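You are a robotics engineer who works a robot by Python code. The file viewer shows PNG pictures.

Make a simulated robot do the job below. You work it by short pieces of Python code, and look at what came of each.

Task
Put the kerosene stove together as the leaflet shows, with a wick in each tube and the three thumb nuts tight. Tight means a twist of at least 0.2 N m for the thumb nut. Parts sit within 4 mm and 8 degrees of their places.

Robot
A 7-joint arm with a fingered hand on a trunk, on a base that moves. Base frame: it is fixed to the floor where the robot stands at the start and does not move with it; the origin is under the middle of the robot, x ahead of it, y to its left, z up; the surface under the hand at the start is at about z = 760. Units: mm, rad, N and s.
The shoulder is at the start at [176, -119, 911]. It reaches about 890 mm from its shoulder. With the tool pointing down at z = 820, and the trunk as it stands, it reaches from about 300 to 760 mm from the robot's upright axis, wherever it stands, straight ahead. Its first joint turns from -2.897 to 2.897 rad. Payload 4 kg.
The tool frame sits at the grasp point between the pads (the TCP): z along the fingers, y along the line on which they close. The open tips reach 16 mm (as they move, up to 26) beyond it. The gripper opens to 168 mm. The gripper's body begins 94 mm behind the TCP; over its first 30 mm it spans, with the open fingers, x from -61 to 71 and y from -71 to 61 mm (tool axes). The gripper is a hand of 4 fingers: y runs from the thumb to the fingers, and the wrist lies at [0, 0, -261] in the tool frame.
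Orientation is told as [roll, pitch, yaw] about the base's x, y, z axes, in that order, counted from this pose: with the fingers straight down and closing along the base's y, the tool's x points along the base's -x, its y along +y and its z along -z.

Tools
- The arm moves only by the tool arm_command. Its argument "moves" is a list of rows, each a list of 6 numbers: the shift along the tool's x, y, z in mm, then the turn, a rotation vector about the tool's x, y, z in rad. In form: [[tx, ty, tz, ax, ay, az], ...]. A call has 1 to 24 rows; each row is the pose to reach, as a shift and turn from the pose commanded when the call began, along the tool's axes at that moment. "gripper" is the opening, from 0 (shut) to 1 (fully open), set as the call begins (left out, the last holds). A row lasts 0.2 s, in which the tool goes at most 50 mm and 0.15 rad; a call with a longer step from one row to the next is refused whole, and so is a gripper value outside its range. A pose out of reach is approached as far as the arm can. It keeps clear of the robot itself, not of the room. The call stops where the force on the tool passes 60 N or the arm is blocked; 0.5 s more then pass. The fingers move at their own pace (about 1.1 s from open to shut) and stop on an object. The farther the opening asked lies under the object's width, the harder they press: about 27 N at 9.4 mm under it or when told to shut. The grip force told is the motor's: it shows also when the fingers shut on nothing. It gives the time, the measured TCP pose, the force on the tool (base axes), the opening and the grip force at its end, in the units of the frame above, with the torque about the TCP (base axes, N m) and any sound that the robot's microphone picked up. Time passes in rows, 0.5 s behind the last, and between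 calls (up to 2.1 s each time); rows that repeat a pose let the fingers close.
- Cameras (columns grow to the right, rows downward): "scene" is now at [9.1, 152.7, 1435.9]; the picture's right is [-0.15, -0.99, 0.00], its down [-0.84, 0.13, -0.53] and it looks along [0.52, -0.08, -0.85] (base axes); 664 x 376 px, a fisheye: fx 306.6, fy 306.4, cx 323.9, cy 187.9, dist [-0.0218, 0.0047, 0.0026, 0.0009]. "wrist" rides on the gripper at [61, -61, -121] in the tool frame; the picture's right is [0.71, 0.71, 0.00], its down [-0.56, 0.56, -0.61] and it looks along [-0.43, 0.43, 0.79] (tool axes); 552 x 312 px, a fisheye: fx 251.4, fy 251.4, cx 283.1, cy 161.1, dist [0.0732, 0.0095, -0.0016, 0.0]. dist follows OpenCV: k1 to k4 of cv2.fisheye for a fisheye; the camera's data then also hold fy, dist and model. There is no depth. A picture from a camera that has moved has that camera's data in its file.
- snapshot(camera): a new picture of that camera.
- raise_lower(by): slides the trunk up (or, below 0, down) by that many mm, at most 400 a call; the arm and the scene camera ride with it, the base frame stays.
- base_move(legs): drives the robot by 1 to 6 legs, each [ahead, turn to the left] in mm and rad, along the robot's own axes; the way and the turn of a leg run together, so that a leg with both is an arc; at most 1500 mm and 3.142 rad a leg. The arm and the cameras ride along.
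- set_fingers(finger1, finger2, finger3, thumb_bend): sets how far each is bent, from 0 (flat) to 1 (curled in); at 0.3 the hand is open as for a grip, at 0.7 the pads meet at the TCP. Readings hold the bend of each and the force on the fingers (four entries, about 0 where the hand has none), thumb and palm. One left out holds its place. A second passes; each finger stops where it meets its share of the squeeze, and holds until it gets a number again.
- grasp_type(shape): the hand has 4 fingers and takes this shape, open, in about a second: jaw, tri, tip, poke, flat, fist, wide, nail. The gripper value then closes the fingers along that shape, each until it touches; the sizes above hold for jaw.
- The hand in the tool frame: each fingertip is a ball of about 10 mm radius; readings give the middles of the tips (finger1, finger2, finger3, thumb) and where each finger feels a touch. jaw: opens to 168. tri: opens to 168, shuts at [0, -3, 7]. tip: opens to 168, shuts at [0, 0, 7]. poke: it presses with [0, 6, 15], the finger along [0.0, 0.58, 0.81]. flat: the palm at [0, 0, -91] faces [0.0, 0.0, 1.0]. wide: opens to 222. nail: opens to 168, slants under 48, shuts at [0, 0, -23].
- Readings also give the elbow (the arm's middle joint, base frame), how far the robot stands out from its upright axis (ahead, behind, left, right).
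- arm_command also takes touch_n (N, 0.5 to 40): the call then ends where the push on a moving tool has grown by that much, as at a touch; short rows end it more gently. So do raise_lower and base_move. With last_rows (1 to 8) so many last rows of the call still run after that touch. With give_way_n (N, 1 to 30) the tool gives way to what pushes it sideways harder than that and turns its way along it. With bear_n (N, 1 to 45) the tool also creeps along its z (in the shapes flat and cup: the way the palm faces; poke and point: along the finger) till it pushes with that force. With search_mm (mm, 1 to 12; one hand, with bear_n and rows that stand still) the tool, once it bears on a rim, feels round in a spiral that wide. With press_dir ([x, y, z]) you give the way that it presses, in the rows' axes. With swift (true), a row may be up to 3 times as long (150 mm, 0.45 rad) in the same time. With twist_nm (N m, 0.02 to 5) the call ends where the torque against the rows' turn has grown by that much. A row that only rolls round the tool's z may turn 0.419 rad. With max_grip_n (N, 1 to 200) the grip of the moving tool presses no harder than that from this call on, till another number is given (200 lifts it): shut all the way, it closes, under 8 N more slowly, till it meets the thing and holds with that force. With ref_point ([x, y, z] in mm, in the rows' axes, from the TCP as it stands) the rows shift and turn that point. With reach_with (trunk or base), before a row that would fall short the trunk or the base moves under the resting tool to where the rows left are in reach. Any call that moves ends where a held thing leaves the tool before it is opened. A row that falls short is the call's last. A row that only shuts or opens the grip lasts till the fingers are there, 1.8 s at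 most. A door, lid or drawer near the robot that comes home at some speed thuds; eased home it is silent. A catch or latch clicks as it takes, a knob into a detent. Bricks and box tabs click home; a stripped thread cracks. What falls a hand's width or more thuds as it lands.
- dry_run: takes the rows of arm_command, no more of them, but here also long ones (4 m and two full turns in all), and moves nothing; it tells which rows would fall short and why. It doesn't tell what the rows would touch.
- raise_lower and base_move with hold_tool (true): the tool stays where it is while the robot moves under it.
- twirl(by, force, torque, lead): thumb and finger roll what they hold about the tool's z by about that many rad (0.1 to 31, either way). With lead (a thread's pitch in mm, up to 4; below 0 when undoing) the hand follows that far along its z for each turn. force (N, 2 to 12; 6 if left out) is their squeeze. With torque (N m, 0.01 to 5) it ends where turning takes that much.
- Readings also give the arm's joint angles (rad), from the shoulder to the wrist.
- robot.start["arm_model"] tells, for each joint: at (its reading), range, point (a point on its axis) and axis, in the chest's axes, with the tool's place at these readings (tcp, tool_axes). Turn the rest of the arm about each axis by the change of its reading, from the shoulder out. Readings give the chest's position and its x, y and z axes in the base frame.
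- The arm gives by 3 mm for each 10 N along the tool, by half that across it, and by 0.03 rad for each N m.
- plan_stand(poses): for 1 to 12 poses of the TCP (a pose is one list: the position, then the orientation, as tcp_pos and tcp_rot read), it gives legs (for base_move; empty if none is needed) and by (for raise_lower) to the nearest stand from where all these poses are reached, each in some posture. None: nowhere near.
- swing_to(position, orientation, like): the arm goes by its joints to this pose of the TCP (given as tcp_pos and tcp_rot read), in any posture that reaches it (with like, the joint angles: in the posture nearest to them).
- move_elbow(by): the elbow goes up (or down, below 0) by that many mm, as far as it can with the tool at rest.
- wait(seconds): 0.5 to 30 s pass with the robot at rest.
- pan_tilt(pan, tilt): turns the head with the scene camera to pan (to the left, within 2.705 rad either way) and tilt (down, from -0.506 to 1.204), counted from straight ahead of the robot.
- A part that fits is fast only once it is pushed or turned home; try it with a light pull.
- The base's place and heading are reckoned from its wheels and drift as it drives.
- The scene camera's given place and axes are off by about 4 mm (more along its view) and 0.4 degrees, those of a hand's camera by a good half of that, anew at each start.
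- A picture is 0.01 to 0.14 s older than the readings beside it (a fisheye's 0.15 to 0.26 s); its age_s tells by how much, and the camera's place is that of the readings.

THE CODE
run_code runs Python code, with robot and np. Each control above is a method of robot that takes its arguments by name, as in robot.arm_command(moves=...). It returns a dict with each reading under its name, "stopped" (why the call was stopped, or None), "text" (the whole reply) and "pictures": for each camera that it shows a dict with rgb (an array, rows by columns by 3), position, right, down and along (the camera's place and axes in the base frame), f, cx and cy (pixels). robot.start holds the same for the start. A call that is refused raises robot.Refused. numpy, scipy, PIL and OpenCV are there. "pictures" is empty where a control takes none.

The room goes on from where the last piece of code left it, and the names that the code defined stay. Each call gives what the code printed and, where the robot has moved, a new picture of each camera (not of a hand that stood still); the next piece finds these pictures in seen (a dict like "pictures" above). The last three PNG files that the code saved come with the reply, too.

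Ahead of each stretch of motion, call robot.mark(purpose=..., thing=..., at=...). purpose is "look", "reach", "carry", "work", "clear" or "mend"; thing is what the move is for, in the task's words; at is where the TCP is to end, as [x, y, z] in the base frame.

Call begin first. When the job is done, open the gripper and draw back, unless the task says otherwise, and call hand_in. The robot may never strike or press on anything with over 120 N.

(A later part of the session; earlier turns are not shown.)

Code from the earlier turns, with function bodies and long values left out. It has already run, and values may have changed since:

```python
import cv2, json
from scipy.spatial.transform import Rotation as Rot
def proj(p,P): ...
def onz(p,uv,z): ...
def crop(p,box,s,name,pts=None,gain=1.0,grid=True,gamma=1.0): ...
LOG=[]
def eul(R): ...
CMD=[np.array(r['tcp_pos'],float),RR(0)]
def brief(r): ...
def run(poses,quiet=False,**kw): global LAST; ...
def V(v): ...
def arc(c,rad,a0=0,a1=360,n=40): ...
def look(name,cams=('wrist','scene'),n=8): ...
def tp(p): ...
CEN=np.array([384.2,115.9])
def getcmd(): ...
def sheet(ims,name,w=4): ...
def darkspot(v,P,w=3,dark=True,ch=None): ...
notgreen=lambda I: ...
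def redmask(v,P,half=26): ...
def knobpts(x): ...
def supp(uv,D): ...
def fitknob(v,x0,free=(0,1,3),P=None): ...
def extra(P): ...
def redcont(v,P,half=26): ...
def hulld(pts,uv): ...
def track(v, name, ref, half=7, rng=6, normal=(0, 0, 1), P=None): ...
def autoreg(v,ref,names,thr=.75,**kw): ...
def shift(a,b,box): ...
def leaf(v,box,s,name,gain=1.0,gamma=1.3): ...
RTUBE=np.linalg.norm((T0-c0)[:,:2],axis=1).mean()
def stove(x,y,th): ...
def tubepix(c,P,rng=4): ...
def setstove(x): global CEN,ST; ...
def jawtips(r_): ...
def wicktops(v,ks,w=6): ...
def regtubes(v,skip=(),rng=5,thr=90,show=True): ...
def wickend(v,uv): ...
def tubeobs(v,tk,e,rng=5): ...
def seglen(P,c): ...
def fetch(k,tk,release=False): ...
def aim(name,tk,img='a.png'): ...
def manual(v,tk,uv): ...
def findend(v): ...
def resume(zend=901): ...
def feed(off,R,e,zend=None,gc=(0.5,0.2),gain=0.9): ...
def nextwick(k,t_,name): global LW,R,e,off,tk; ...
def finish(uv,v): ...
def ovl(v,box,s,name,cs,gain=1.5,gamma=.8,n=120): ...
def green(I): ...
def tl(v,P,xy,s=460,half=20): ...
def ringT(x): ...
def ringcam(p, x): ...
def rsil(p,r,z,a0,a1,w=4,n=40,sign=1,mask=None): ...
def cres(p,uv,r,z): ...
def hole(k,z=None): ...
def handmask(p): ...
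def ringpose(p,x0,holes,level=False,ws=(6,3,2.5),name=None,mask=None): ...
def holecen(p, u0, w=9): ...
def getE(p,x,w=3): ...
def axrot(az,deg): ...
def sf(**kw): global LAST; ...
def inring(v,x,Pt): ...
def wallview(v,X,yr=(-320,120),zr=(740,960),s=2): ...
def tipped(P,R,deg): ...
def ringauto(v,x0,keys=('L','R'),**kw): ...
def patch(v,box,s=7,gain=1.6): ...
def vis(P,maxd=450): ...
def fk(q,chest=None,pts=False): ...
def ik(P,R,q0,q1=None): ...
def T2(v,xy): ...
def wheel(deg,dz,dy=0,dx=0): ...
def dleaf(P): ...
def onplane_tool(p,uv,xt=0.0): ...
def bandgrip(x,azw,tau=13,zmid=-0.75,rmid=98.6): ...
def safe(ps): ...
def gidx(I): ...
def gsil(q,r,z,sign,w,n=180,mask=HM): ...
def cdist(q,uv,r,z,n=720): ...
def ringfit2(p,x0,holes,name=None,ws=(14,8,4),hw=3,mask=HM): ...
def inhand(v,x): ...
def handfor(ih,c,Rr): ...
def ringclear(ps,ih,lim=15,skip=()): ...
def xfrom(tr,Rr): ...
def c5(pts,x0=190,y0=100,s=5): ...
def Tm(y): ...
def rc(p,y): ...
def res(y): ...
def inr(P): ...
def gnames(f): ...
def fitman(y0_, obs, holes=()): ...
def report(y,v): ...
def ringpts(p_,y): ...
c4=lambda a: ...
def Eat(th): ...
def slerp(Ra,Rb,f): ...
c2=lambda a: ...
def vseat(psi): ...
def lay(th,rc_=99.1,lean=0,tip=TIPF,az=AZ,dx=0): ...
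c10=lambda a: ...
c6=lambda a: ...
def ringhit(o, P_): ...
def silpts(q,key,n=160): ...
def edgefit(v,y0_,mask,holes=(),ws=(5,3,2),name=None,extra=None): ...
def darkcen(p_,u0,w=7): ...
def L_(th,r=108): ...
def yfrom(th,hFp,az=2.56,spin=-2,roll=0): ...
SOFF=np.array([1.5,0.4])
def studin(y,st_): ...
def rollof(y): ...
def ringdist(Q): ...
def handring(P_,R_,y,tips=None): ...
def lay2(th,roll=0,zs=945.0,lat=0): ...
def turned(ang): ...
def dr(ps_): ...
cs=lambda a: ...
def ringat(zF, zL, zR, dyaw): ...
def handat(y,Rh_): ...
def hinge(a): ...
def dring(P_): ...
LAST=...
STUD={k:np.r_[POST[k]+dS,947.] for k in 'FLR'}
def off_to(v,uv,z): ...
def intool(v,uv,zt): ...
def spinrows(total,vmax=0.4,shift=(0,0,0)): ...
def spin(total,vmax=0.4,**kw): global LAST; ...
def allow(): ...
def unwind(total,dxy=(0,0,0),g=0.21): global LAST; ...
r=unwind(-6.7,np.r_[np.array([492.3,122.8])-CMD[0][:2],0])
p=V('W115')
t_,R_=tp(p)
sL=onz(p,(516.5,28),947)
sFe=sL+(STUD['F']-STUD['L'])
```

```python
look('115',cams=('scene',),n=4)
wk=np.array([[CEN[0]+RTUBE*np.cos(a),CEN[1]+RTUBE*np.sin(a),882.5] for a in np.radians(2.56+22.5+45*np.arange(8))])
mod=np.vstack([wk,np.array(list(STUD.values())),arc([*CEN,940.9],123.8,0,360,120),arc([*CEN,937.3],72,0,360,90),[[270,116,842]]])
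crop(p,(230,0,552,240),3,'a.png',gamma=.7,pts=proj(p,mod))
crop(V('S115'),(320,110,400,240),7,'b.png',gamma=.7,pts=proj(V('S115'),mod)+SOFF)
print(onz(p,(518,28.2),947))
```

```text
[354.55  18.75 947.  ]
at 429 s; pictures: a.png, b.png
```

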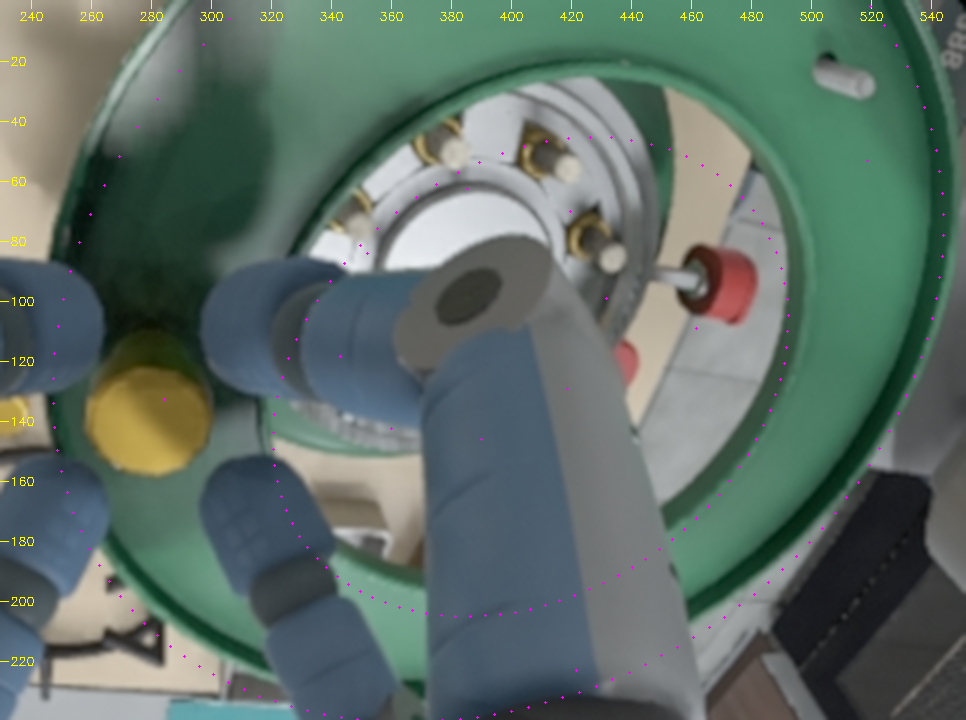

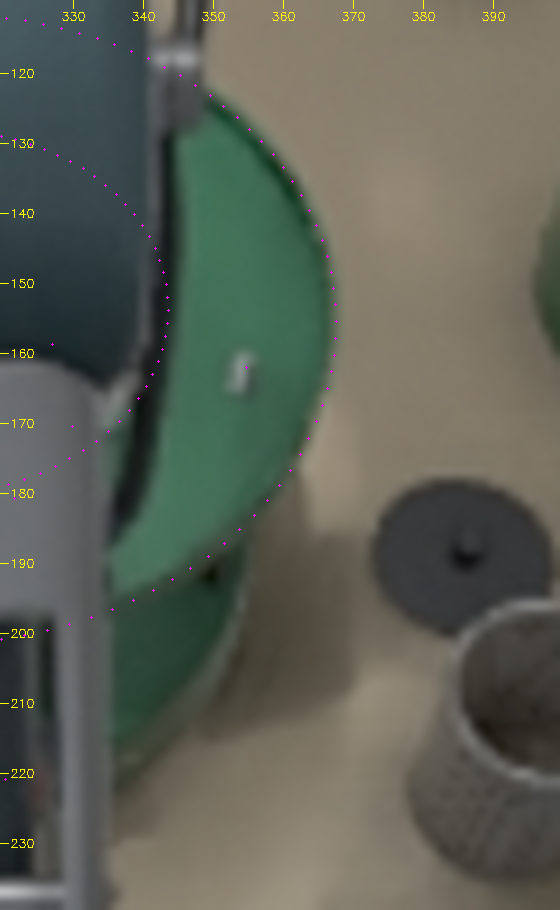

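```python
def grip(dz=0,n=10):
    P_=CMD[0]+[0,0,dz]; r=run([(P_,CMD[1])],gripper=0.0,max_grip_n=n); print(r['fingertips']); return r
r=grip(-1.0)
r=spin(6.7,bear_n=3,twist_nm=0.12); print(CMD[0],allow())
```

```text
t=429.5 stop=None pos=[493.9, 123.5, 966.6] rot=[-0.2 -0.1 53.9] F=[0.8, -1.0, 1.8] T=[-0.03, 0.03, -0.03] w=21.1 gf=0.1 ff=[0.4, 1.2, 1.7, 0.0, 2.4, 0.1] | touch=[[11.8, 0.8, 8.3], [-0.6, 13.1, 8.1], [-13.5, -1.3, 7.4], [0.4, -12.6, 8.1]] | joints allow a turn about the tool's z of=[6.283, -1.571] | stops so far=1, the hardest at 73 N
   cmd-meas [-1.6  -0.7  -1.83] q [-1.433, 1.527, 0.48, 1.189, 0.002, 1.473, -2.608] elbow [204.1, 149.7, 1220.6] chest z 1001.5
[[20.2, 0.2, 6.1], [0.7, 21.1, 7.7], [-21.8, -0.1, 7.3], [0.9, -21.5, 6.8]]
t=433.0 stop=None pos=[493.7, 123.7, 964.4] rot=[-0.3  0.  90.4] F=[4.0, 2.0, 2.0] T=[0.03, -0.09, 0.02] w=20.9 gf=9.5 ff=[6.9, 9.1, 11.2, 0.0, 12.3, 0.0] | touch=[[11.9, 0.9, 7.0], [-0.9, 13.0, 8.5], [-13.9, -0.8, 8.6], [-0.5, -12.8, 7.5]] | out of reach, approached as far as the arm can=row 15 (row 15: joint 7 at its end (1 is at the shoulder); short by 0.0 mm and 0.035 rad) | joints allow a turn about the tool's z of=[1.222, -6.283] | stops so far=1, the hardest at 73 N
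   q [-1.356, 1.45, 0.417, 1.288, -0.003, 1.431, 3.046] [[18.7, -0.1, 6.3], [-0.5, 20.0, 6.1], [-20.6, 0.0, 6.3], [0.2, -19.4, 7.0]]
[492.88 122.7  963.92] [1.222, -6.283]
at 433 s; pictures: scene, wrist
```

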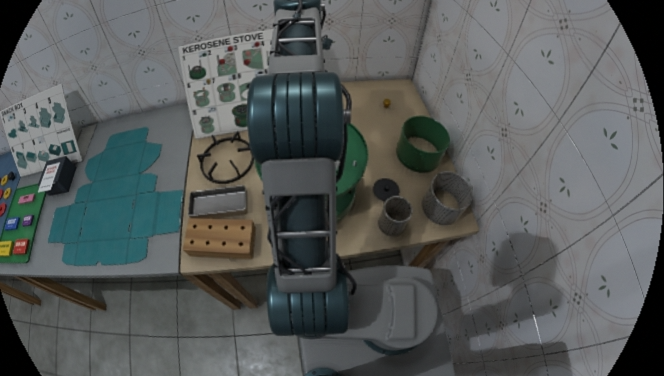

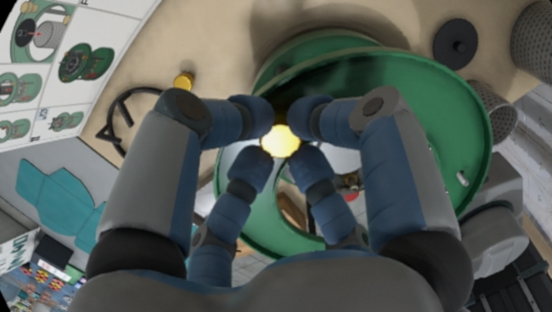

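```python
look('116',cams=('wrist',),n=4); p=V('W116'); crop(p,(240,90,320,180),10,'a.png',gamma=1.0)
def headcen(p_,u0,thr=None):
    I_=p_['f32']; x0,y0=int(u0[0])-30,int(u0[1])-28; sub=I_[y0:y0+56,x0:x0+60]; return sub
print(onz(p,(463.5,181),947),STUD['R'])
```

```text
116 cmd [492.88 122.7  963.92] read [493.7 123.7 964.4] cam [493.92 123.96 965.61] [-0.36  0.01 90.31]
[348.98  43.62 947.  ] [344.19  33.04 947.  ]
at 433 s; pictures: a.png
```

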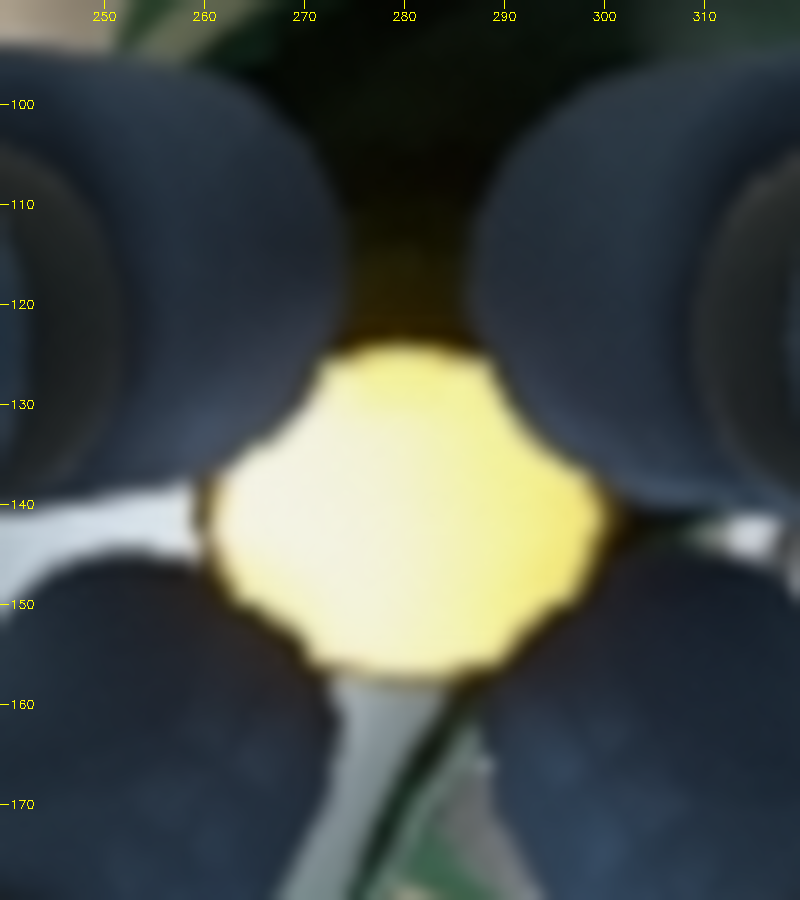

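```python
def unwind(total,dxy=(0,0,0),g=0.21):
    global LAST
    sh=CMD[1].T@np.array(dxy,float); R_s=CMD[1]; c=CMD[0].copy()
    sp=spinrows(total,0.41,sh); rows=[[0,0,0,0,0,0],list(map(float,np.r_[sh,0,0,0]))]+sp+[sp[-1]]
    r=robot.arm_command(moves=rows,gripper=g); LAST=r; LOG.append(r['text']); brief(r); print('   q',r['joint angles'])
    assert not r['stopped'] and 'out of reach' not in r['text']
    CMD[0]=c+np.array(dxy,float); CMD[1]=R_s@Rot.from_rotvec([0,0,total]).as_matrix(); return r
r=unwind(-5.7,[0,0.3,-3.5])
look('117',cams=('wrist',),n=6); p=V('W117'); crop(p,(240,90,320,180),10,'a.png',gamma=.6); crop(p,(230,0,552,240),3,'b.png',gamma=.7,pts=proj(p,mod)); crop(p,(495,15,540,60),16,'c.png',gamma=.7)
```

```text
t=438.1 stop=None pos=[492.8, 123.8, 960.5] rot=[ 0.1  0.1 57.3] F=[0.2, 0.1, 0.1] T=[0.03, -0.01, 0.0] w=34.8 gf=0.0 ff=[0.0, 0.1, 0.0, 0.0, 0.0, 0.0] | joints allow a turn about the tool's z of=[6.283, -0.349] | stops so far=1, the hardest at 73 N
   q [-1.3, 1.391, 0.384, 1.361, -0.005, 1.4, -2.656]
117 cmd [492.88 123.   960.42] read [492.8 123.8 960.5] cam [492.62 123.61 960.76] [ 0.12  0.07 57.31]
at 438 s; pictures: scene, wrist, a.png, b.png, c.png
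```

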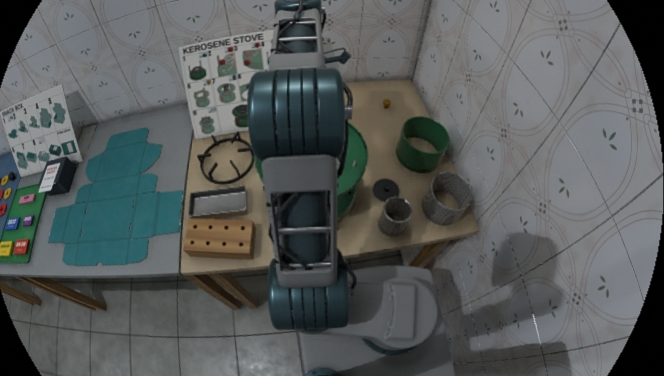

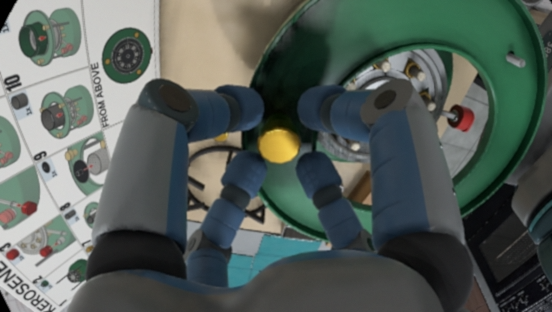

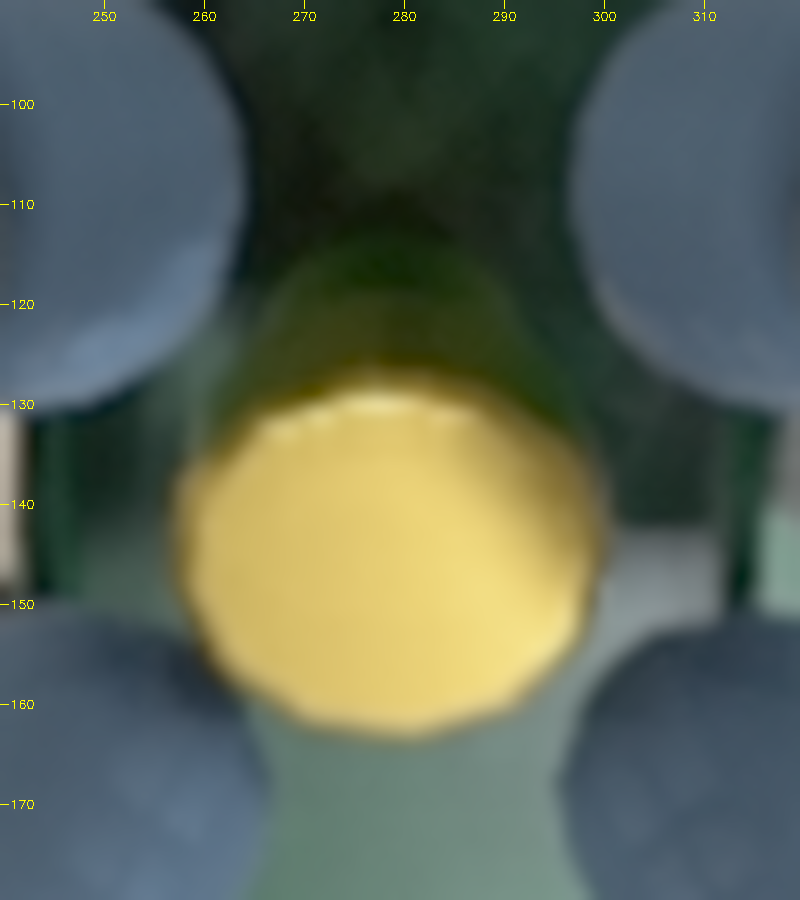

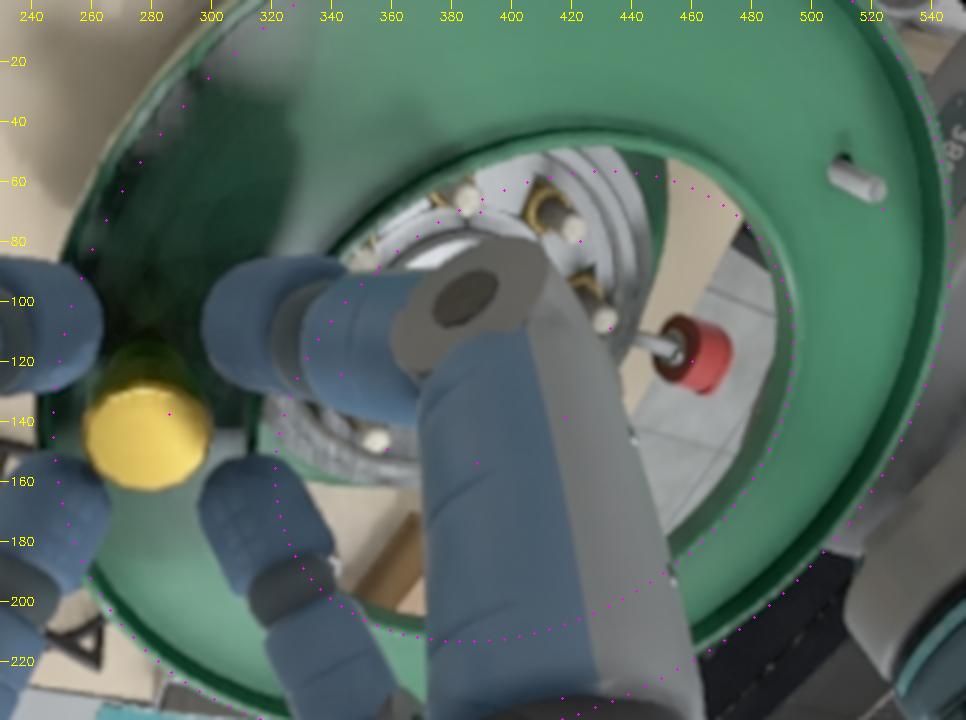

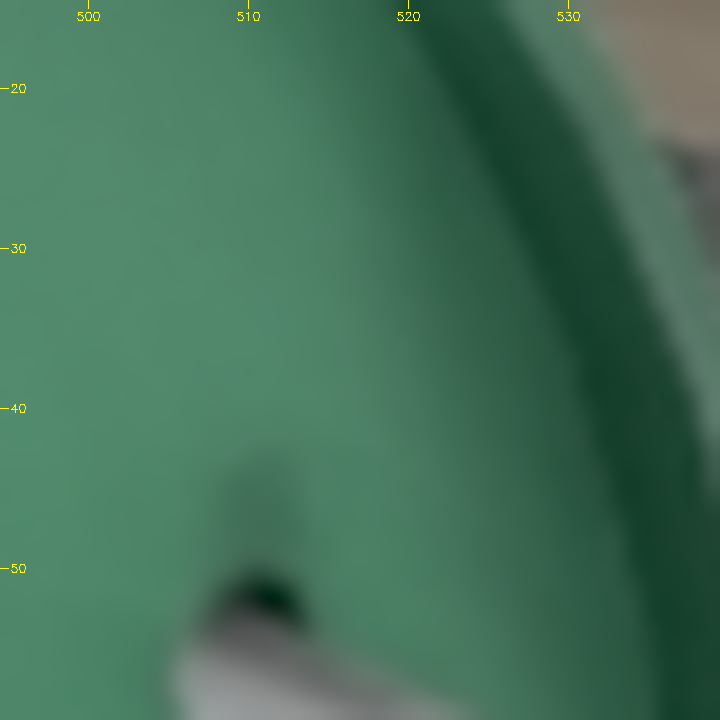

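```python
HM6=np.zeros((312,552),np.uint8)
for poly in ([(292,85),(365,78),(415,72),(440,130),(472,230),(475,312),(300,312),(292,160),(320,148),(365,200),(368,140),(295,130)],[(60,70),(265,80),(268,135),(268,180),(225,260),(480,240),(480,312),(60,312)],[(252,105),(305,105),(305,168),(252,168)]):
    cv2.fillPoly(HM6,[np.array(poly,np.int32)],1)
ys=np.r_[CEN[0]+4,CEN[1]-2,931,0,0,0.0447]
y117=edgefit('W117',ys,HM6,ws=(6,3,2),name='a.png'); report(y117,'W117')
tr,Rr=Tm(y117); q=rc(p,y117)
sRr=onz(q,(521.3,62.3),16.0); print('R stud in ring frame',sRr,np.hypot(*sRr[:2]),np.degrees(np.arctan2(sRr[1],sRr[0])))
for z in (26,28,30,32,34,36): P_=onz(q,(278.6,145.2),z); print(z,P_.round(1),'r',np.hypot(*P_[:2]).round(1),'to R',np.linalg.norm(P_[:2]-sRr[:2]).round(1))
```

```text
{'ob': 9, 'ot': 56, 'ib': 22, 'it': 17} med 0.35 holes []
centre [393.  116.9 929.2] tilt 0.7 normal az -96.0 lowest [380.6  -6.2 924.7] at ring az 244
[[86.1, 329.3, 25.2], [79.8, 355.0, 24.5], [118.3, 354.8, 24.6], [122.1, 336.2, 24.2]]
in tool: centre [59.4 80.1 31.8] normal [ 0.01 -0.   -1.  ] twist 0.7
R stud in ring frame [-73.29 -65.69  16.  ] 98.42015992593511 -138.12824303088237
26 [ 97.5 -25.6  26. ] r 100.8 to R 175.4
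28 [ 97.2 -26.9  28. ] r 100.9 to R 174.9
30 [ 97.  -28.2  30. ] r 101.1 to R 174.4
32 [ 96.8 -29.5  32. ] r 101.2 to R 173.9
34 [ 96.6 -30.9  34. ] r 101.4 to R 173.4
36 [ 96.4 -32.2  36. ] r 101.7 to R 173.0
at 438 s; pictures: a.png
```

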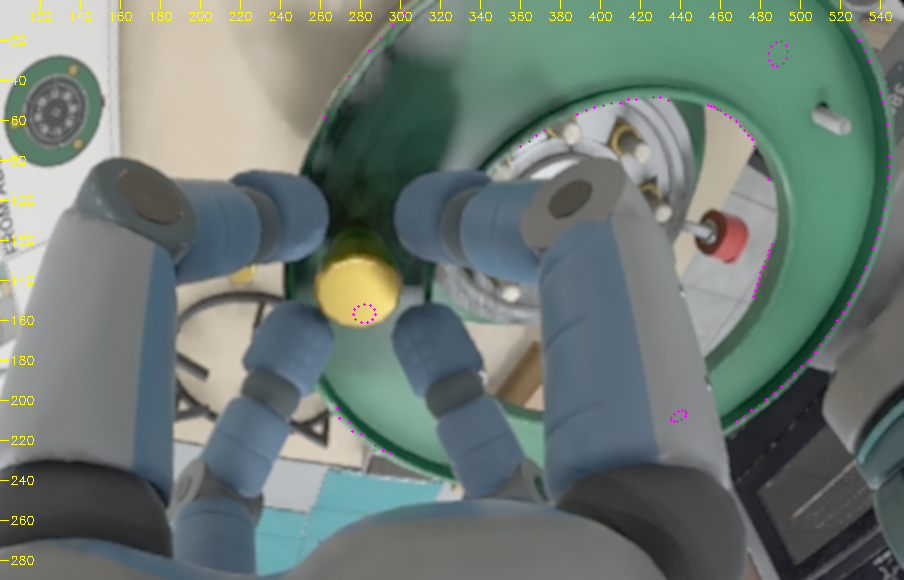

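```python
def grip(dz=0,n=10):
    P_=CMD[0]+[0,0,dz]; r=run([(P_,CMD[1])]*2,gripper=0.0,max_grip_n=n); print(r['fingertips']); return r
r=grip(0,12)
r=spin(5.5,bear_n=3,twist_nm=0.12); print(CMD[0],allow())
```

```text
t=439.8 stop=None pos=[491.8, 123.1, 959.3] rot=[ 0.2  0.1 57.2] F=[0.7, 0.7, 0.4] T=[0.05, 0.0, -0.05] w=22.7 gf=10.7 ff=[8.6, 7.9, 10.2, 0.1, 8.3, 0.0] | mean force=[0.56, 0.48, 0.12] | touch=[[11.9, -0.6, 5.6], [0.3, 13.0, 6.2], [-13.5, 1.0, 6.8], [-0.5, -13.2, 5.9]] | joints allow a turn about the tool's z of=[6.283, -0.349] | stops so far=1, the hardest at 73 N
   cmd-meas [ 1.08 -0.1   1.12] q [-1.3, 1.393, 0.384, 1.363, -0.01, 1.398, -2.651] elbow [205.6, 149.5, 1233.9] chest z 1005.3
[[18.5, 0.0, 6.1], [0.5, 20.0, 6.2], [-20.6, -0.2, 7.3], [-0.4, -20.0, 5.6]]
t=443.3 stop=None pos=[494.6, 122.5, 958.8] rot=[ -0.4   0.  101.9] F=[2.7, 2.1, 1.9] T=[0.02, -0.03, 0.0] w=22.0 gf=12.0 ff=[11.1, 10.1, 13.8, 0.1, 12.4, 0.0] | touch=[[12.5, -1.3, 6.4], [0.5, 13.5, 5.9], [-13.5, 0.7, 6.6], [-1.0, -12.8, 6.0]] | joints allow a turn about the tool's z of=[0.175, -5.934] | stops so far=1, the hardest at 73 N
   q [-1.248, 1.337, 0.344, 1.426, -0.014, 1.367, 2.855] [[18.5, 0.0, 6.1], [0.3, 19.6, 6.2], [-20.0, -0.2, 6.8], [-0.4, -20.0, 5.6]]
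[492.44 122.83 956.93] [0.175, -5.934]
at 443 s; pictures: scene, wrist
```

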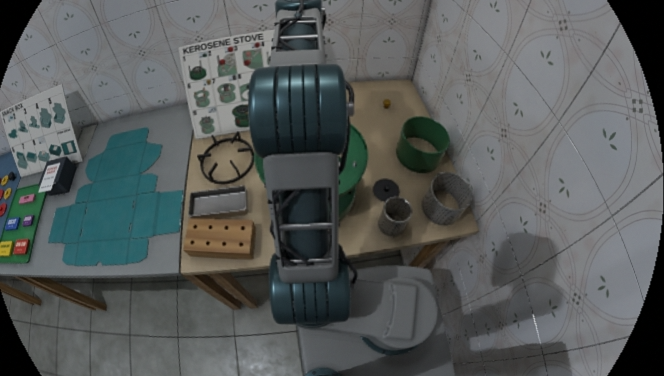

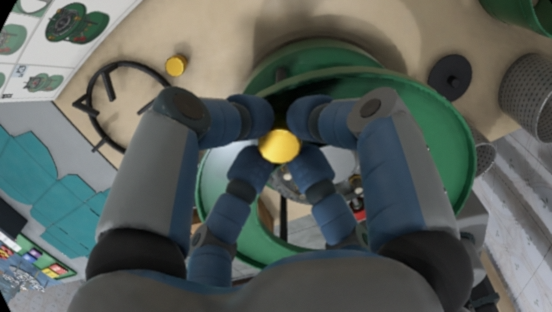

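```python
r=robot.wait(seconds=0.5); LAST=r; brief(r)
look('118',cams=('wrist',),n=6); p=V('W118')
HM7=np.zeros((312,552),np.uint8)
for poly in ([(283,90),(350,82),(402,80),(440,140),(475,230),(475,312),(300,312),(283,160),(320,140),(352,200),(345,150),(290,145)],[(80,75),(275,90),(278,175),(230,260),(480,240),(480,312),(60,312)],[(252,105),(305,105),(305,168),(252,168)]):
    cv2.fillPoly(HM7,[np.array(poly,np.int32)],1)
y118=edgefit('W118',ys,HM7,ws=(6,3,2),name='a.png'); report(y118,'W118')
crop(p,(240,90,320,180),10,'b.png',gamma=.7)
```

```text
t=443.8 stop=None pos=[494.6, 122.5, 958.7] rot=[ -0.4   0.  102. ] F=[2.1, 2.4, 2.3] T=[0.06, -0.02, 0.0] w=22.0 gf=12.0 ff=[11.1, 10.5, 14.0, 0.0, 12.2, 0.0] | mean force=[2.63, 2.16, 3.06] | touch=[[11.4, -0.6, 6.6], [1.2, 13.1, 6.9], [-13.9, 0.9, 7.0], [-0.8, -13.0, 4.9]] | stops so far=1, the hardest at 73 N
118 cmd [492.44 122.83 956.93] read [494.6 122.5 958.7] cam [492.37 121.79 958.29] [ -0.43   0.06 102.13]
{'ob': 23, 'ot': 26, 'ib': 16} med 0.26 holes []
centre [392.3 118.1 931.1] tilt 2.3 normal az 179.7 lowest [268.7 118.6 923.2] at ring az 181
[[105.8, 353.4, 17.0], [81.8, 0.7, 17.7], [99.6, 14.7, 16.6], [120.7, 5.1, 17.0]]
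in tool: centre [-17.5  98.8  26.5] normal [-0.01  0.03 -1.  ] twist -0.4
at 444 s; pictures: scene, wrist, a.png, b.png
```

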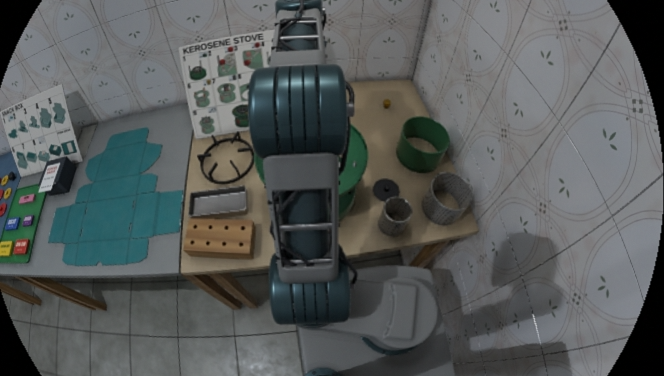

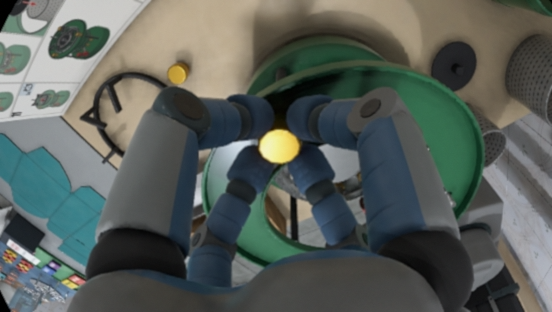

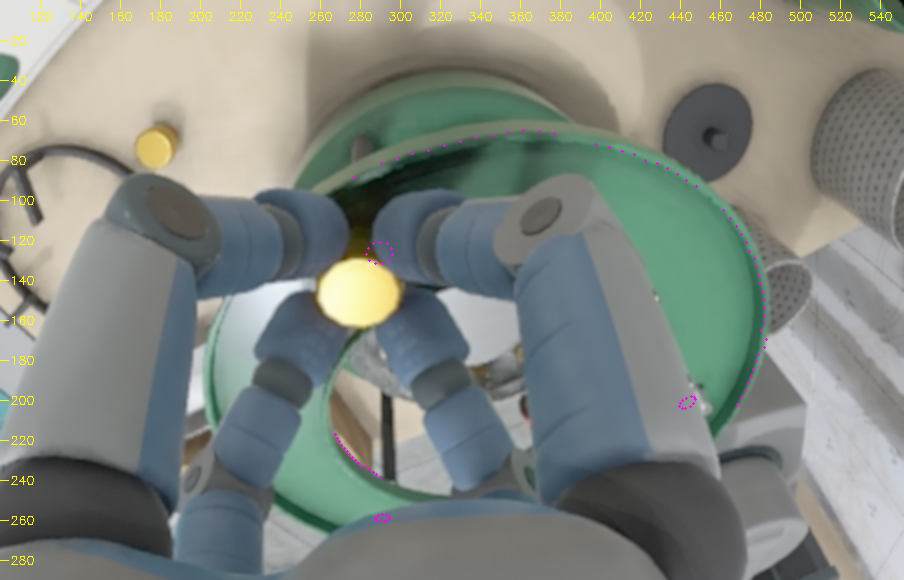

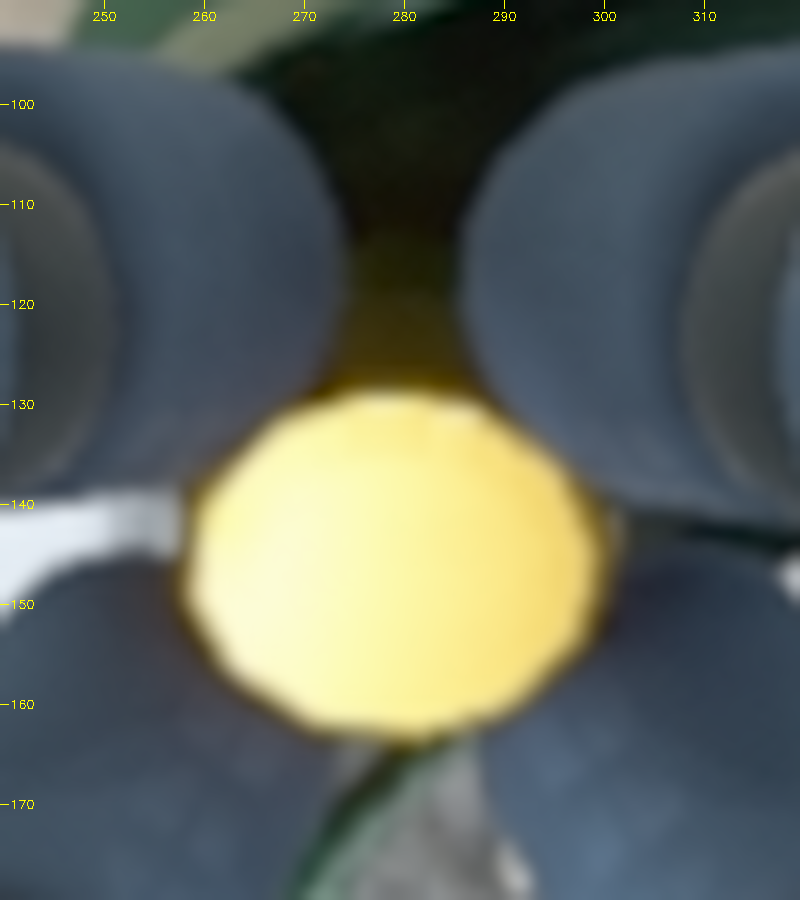

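```python
r=unwind(-5.6,[0.5,0.5,0.5])
look('119',cams=('wrist',),n=6); p=V('W119'); crop(p,(240,90,320,180),10,'a.png',gamma=.6)
r=grip(0,12)
r=spin(5.55,bear_n=3,twist_nm=0.1); print(CMD[0],allow())
```

```text
t=448.8 stop=None pos=[494.2, 122.9, 958.7] rot=[-0.1 -0.2 63.4] F=[0.8, 0.4, 0.3] T=[0.02, 0.0, -0.01] w=36.4 gf=0.1 ff=[0.1, 0.0, 0.0, 0.0, 0.0, 0.0] | joints allow a turn about the tool's z of=[5.76, -0.349] | stops so far=1, the hardest at 73 N
   q [-0.979, 1.021, 0.183, 1.644, -0.003, 1.311, -2.716]
119 cmd [492.94 123.33 957.43] read [494.2 122.9 958.7] cam [492.6  123.19 958.81] [-0.15 -0.06 63.47]
t=449.9 stop=None pos=[494.1, 123.3, 957.6] rot=[-0.1 -0.1 63.3] F=[0.7, -0.8, 0.5] T=[0.0, 0.02, -0.04] w=23.2 gf=8.6 ff=[6.0, 5.8, 7.1, 0.0, 6.5, 0.1] | mean force=[0.11, 0.0, 0.11] | touch=[[12.0, 0.5, 6.0], [-1.5, 12.7, 6.2], [-14.1, 0.8, 7.3], [-0.6, -12.4, 6.0]] | joints allow a turn about the tool's z of=[5.76, -0.349] | stops so far=1, the hardest at 73 N
   cmd-meas [-1.16  0.03 -0.17] q [-0.979, 1.023, 0.185, 1.644, -0.003, 1.309, -2.712] elbow [208.5, 134.3, 1259.0] chest z 1005.6
[[19.1, -0.7, 6.0], [0.5, 21.1, 5.5], [-21.0, -0.2, 6.7], [-0.1, -20.2, 6.4]]
t=453.4 stop=None pos=[494.1, 123.2, 956.3] rot=[ -0.2   0.2 104.7] F=[3.2, 0.8, 2.8] T=[0.0, 0.0, 0.0] w=24.0 gf=12.0 ff=[10.8, 9.7, 12.0, 0.0, 10.8, 0.2] | touch=[[11.5, 0.6, 5.5], [0.1, 13.2, 5.6], [-14.0, 0.5, 6.5], [-0.2, -12.8, 6.2]] | joints allow a turn about the tool's z of=[0.175, -5.934] | stops so far=1, the hardest at 73 N
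   q [-1.129, 1.196, 0.272, 1.534, 0.007, 1.332, 2.81] [[19.1, -0.7, 6.0], [0.5, 19.9, 6.0], [-20.6, 0.3, 5.6], [0.4, -18.2, 5.3]]
[493.1  123.44 954.72] [0.175, -5.934]
at 453 s; pictures: scene, wrist, a.png
```

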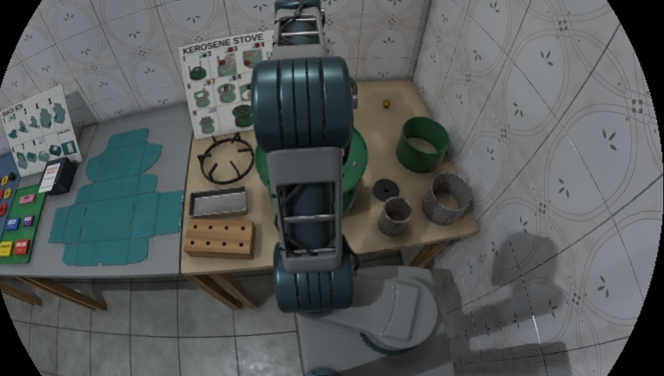

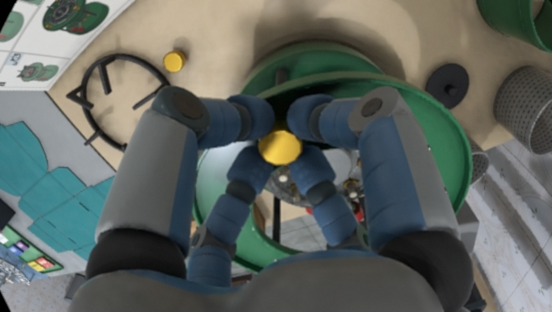

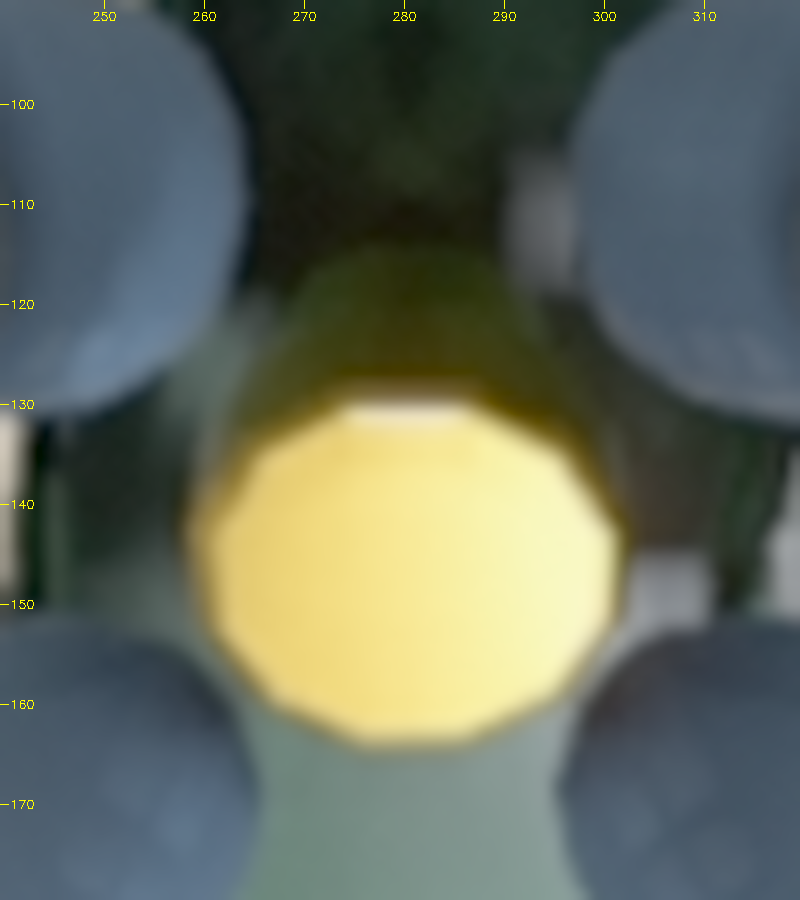

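```python
c1=CMD[0].copy(); Rq=CMD[1]
r=run([(c1+[0,0,1.5],Rq),(c1+[0,0,3],Rq),(c1+[0,0,4],Rq)]+[(c1+[0,0,4],Rq)]*3); print(r['fingertips'])
look('120',cams=('wrist',),n=6); p=V('W120'); crop(p,(240,90,320,180),10,'a.png',gamma=.6)
```

```text
t=454.6 stop=None pos=[494.1, 123.2, 956.8] rot=[ -0.1   0.2 104.8] F=[3.1, 0.2, -0.9] T=[-0.01, -0.02, 0.0] w=23.2 gf=12.4 ff=[9.9, 9.1, 11.1, 0.1, 9.8, 0.1] | mean force=[3.13, 0.33, 0.02] | touch=[[12.1, 0.0, 6.3], [0.4, 13.3, 6.1], [-14.5, 0.2, 6.5], [-1.1, -12.9, 5.6]] | joints allow a turn about the tool's z of=[0.175, -5.934] | stops so far=1, the hardest at 73 N
   cmd-meas [-1.    0.24  1.92] q [-1.127, 1.194, 0.271, 1.534, 0.009, 1.333, 2.808] elbow [206.6, 142.5, 1246.6] chest z 1005.8
[[19.1, -0.7, 6.0], [0.5, 19.9, 6.0], [-20.6, 0.3, 5.6], [0.4, -18.2, 5.3]]
120 cmd [493.1  123.44 958.72] read [494.1 123.2 956.8] cam [492.03 123.46 955.74] [ -0.11   0.13 104.81]
at 455 s; pictures: scene, wrist, a.png
```

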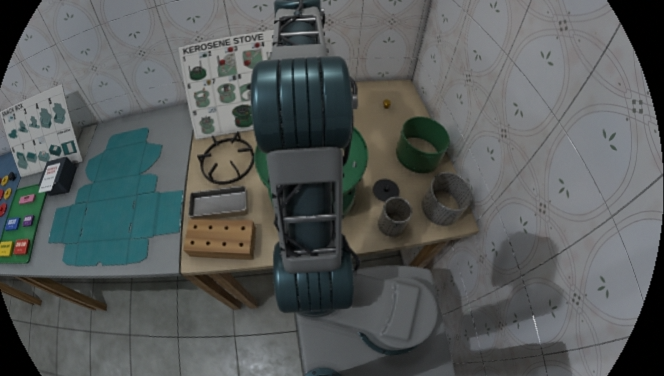

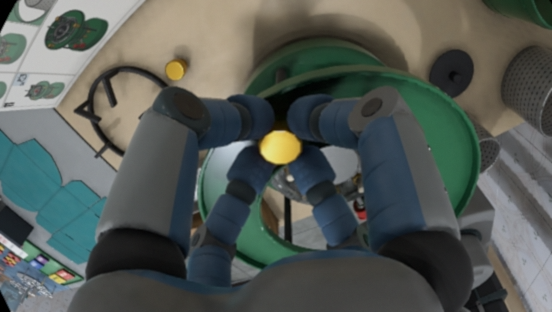

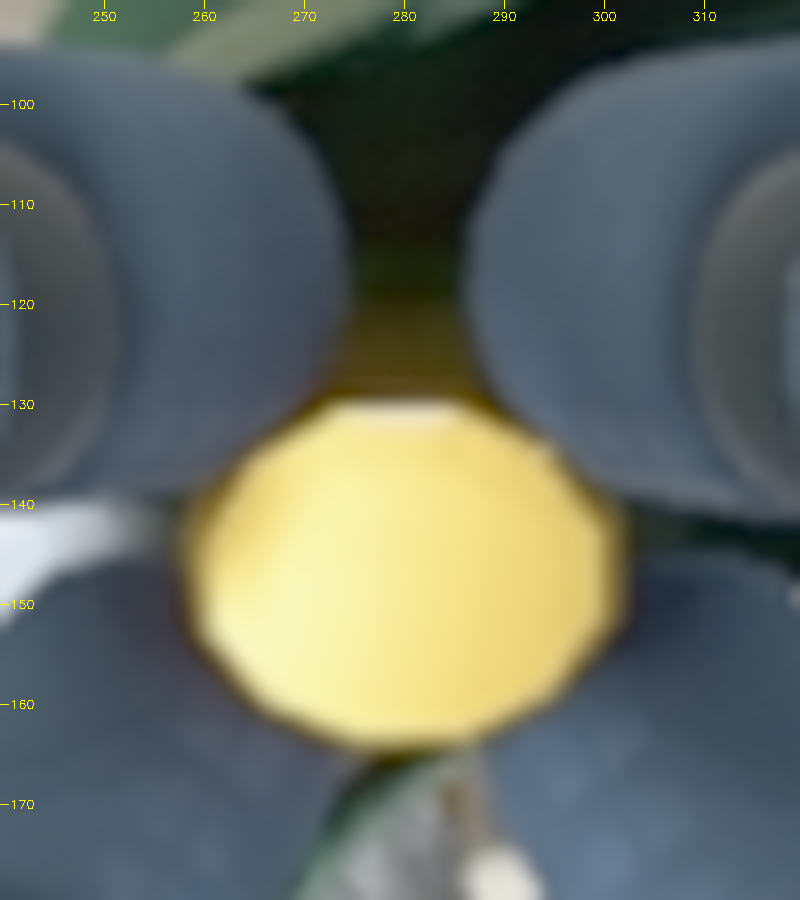

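```python
c1=CMD[0].copy()
r=run([(c1+[0,0,1.5],Rq),(c1+[0,0,3],Rq)]+[(c1+[0,0,3],Rq)]*3); print(r['fingertips'])
```

```text
t=455.7 stop=None pos=[493.0, 123.4, 958.0] rot=[  0.    0.2 104.9] F=[4.1, 1.6, -7.5] T=[0.04, -0.06, 0.02] w=22.9 gf=11.6 ff=[8.8, 8.2, 10.2, 0.1, 9.1, 0.0] | mean force=[3.08, 1.46, -7.16] | touch=[[11.7, -0.3, 6.4], [0.2, 13.4, 5.8], [-14.8, 0.8, 6.1], [-0.9, -13.4, 6.3]] | joints allow a turn about the tool's z of=[0.175, -5.934] | stops so far=1, the hardest at 73 N
   cmd-meas [0.1  0.04 3.72] q [-1.126, 1.194, 0.269, 1.532, 0.009, 1.339, 2.806] elbow [206.6, 142.5, 1246.6] chest z 1005.7
[[19.1, -0.7, 6.0], [0.5, 19.9, 6.0], [-21.1, -0.3, 5.8], [-0.4, -19.8, 6.0]]
at 456 s; pictures: scene, wrist
```

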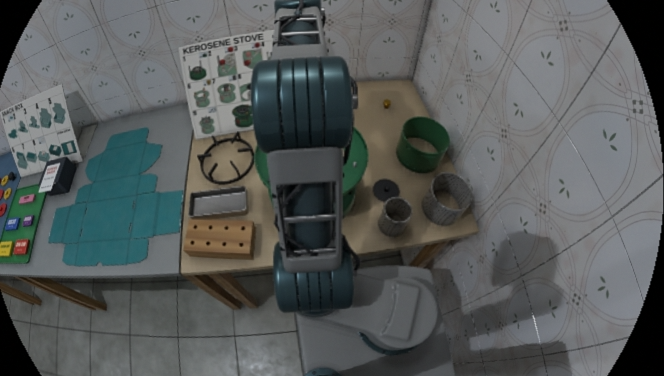

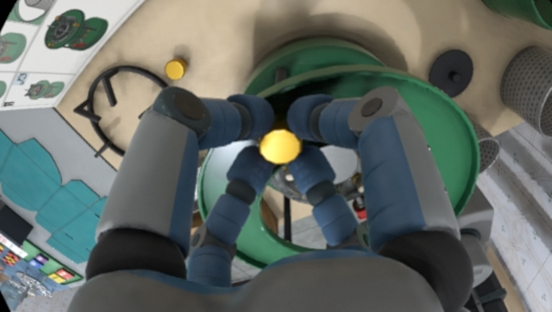

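```python
def strokes(n,dz0=0.0,ang=5.6,gn=12,tw=0.1):
    for i in range(n):
        j7=LAST['joint angles'][6]; back=-min(6.2,j7+2.8)
        unwind(back,[0,0,dz0 if i==0 else 0.8]); grip(0,gn)
        r=spin(min(6.2,2.85-LAST['joint angles'][6]),bear_n=3,twist_nm=tw); print('   cmd',CMD[0])
        if r['stopped']: return r
    return r
r=strokes(3,-5.0)
```

```text
t=461.1 stop=None pos=[492.3, 122.5, 956.6] rot=[ 0.1  0.  66.5] F=[0.0, -0.4, 0.2] T=[0.03, -0.01, 0.01] w=36.3 gf=0.1 ff=[0.1, 0.0, 0.0, 0.0, 0.0, 0.0] | joints allow a turn about the tool's z of=[5.76, -0.349] | stops so far=1, the hardest at 73 N
   q [-0.693, 0.642, 0.054, 1.812, 0.0, 1.276, -2.679]
t=462.2 stop=None pos=[492.7, 123.6, 956.5] rot=[ 0.1  0.  66.2] F=[-0.1, 0.9, -1.1] T=[0.04, 0.0, 0.04] w=22.9 gf=8.6 ff=[6.4, 7.1, 8.7, 0.0, 8.2, 0.0] | mean force=[0.32, 0.35, 0.21] | touch=[[12.3, -0.4, 6.8], [-1.6, 11.9, 6.7], [-13.4, -1.6, 7.5], [1.1, -14.4, 5.6]] | joints allow a turn about the tool's z of=[5.76, -0.349] | stops so far=1, the hardest at 73 N
   cmd-meas [ 0.4  -0.16  0.22] q [-0.695, 0.644, 0.056, 1.812, -0.002, 1.274, -2.674] elbow [210.2, 107.7, 1267.1] chest z 1006.1
[[20.0, -0.3, 5.6], [-0.2, 19.9, 6.9], [-20.6, 0.0, 7.3], [0.3, -20.9, 6.4]]
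t=465.8 stop=None pos=[493.2, 124.1, 954.6] rot=[  0.1   0.  109.4] F=[0.4, 0.2, 3.0] T=[0.02, 0.0, 0.0] w=22.4 gf=11.7 ff=[10.7, 11.4, 13.4, 0.0, 13.1, 0.0] | touch=[[13.6, 1.2, 6.1], [-1.1, 11.7, 6.3], [-12.9, -0.8, 6.9], [0.2, -13.2, 6.8]] | joints allow a turn about the tool's z of=[0.175, -5.934] | stops so far=1, the hardest at 73 N
   q [-1.031, 1.086, 0.218, 1.614, -0.009, 1.311, 2.758] [[20.0, -0.3, 5.6], [0.0, 19.7, 6.0], [-19.0, -0.7, 7.2], [0.8, -20.0, 6.0]]
   cmd [492.29 123.32 953.45]
t=470.6 stop=None pos=[492.8, 123.8, 954.5] rot=[ 0.1 -0.2 68.3] F=[-0.1, 0.1, -0.2] T=[0.03, 0.03, -0.01] w=35.3 gf=0.0 ff=[0.1, 0.0, 0.1, 0.1, 0.1, 0.0] | joints allow a turn about the tool's z of=[5.76, -0.524] | stops so far=1, the hardest at 73 N
   q [-0.492, 0.356, -0.005, 1.887, -0.009, 1.258, -2.62]
t=472.9 stop=None pos=[492.2, 122.9, 955.3] rot=[-0.1 -0.1 68.1] F=[0.0, -1.1, 1.7] T=[-0.02, 0.01, -0.02] w=0.0 gf=0.0 ff=[2.1, 0.0, 0.0, 0.1, 0.0, 0.1] | mean force=[-0.43, -0.46, 0.33] | touch=[[19.8, -4.0, 17.8], None, None, None] | joints allow a turn about the tool's z of=[5.76, -0.524] | stops so far=1, the hardest at 73 N
   cmd-meas [ 0.09  0.42 -1.05] q [-0.492, 0.356, -0.005, 1.885, -0.007, 1.26, -2.62] elbow [209.5, 83.4, 1267.1] chest z 1006.3
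[[18.8, 0.0, 6.4], [0.2, 16.3, 6.7], [-13.1, -0.1, 9.6], [0.7, -8.3, 7.5]]
t=474.9 stop=stopped in row 7: the torque grew by the amount asked; the commanded pose is now the measured one pos=[487.0, 120.3, 953.8] rot=[ -1.    0.2 -51.4] F=[-6.5, -3.0, 1.3] T=[-0.05, 0.12, 0.11] w=0.0 gf=11.7 ff=[0.1, 0.0, 0.1, 0.1, 0.0, 0.0] | joints allow a turn about the tool's z of=[3.665, -2.618] | stops so far=1, the hardest at 73 N | stopped in row 7=the torque grew by the amount asked; the commanded pose is now the measured one
   q [-0.7, 0.653, 0.054, 1.824, 0.023, 1.281, -0.648] [[11.8, 0.0, 8.1], [0.3, 8.7, 3.1], [-11.1, -0.5, 8.4], [-0.8, -6.0, 6.9]]
   cmd [488.6  119.87 954.12]
at 475 s; pictures: scene, wrist
```

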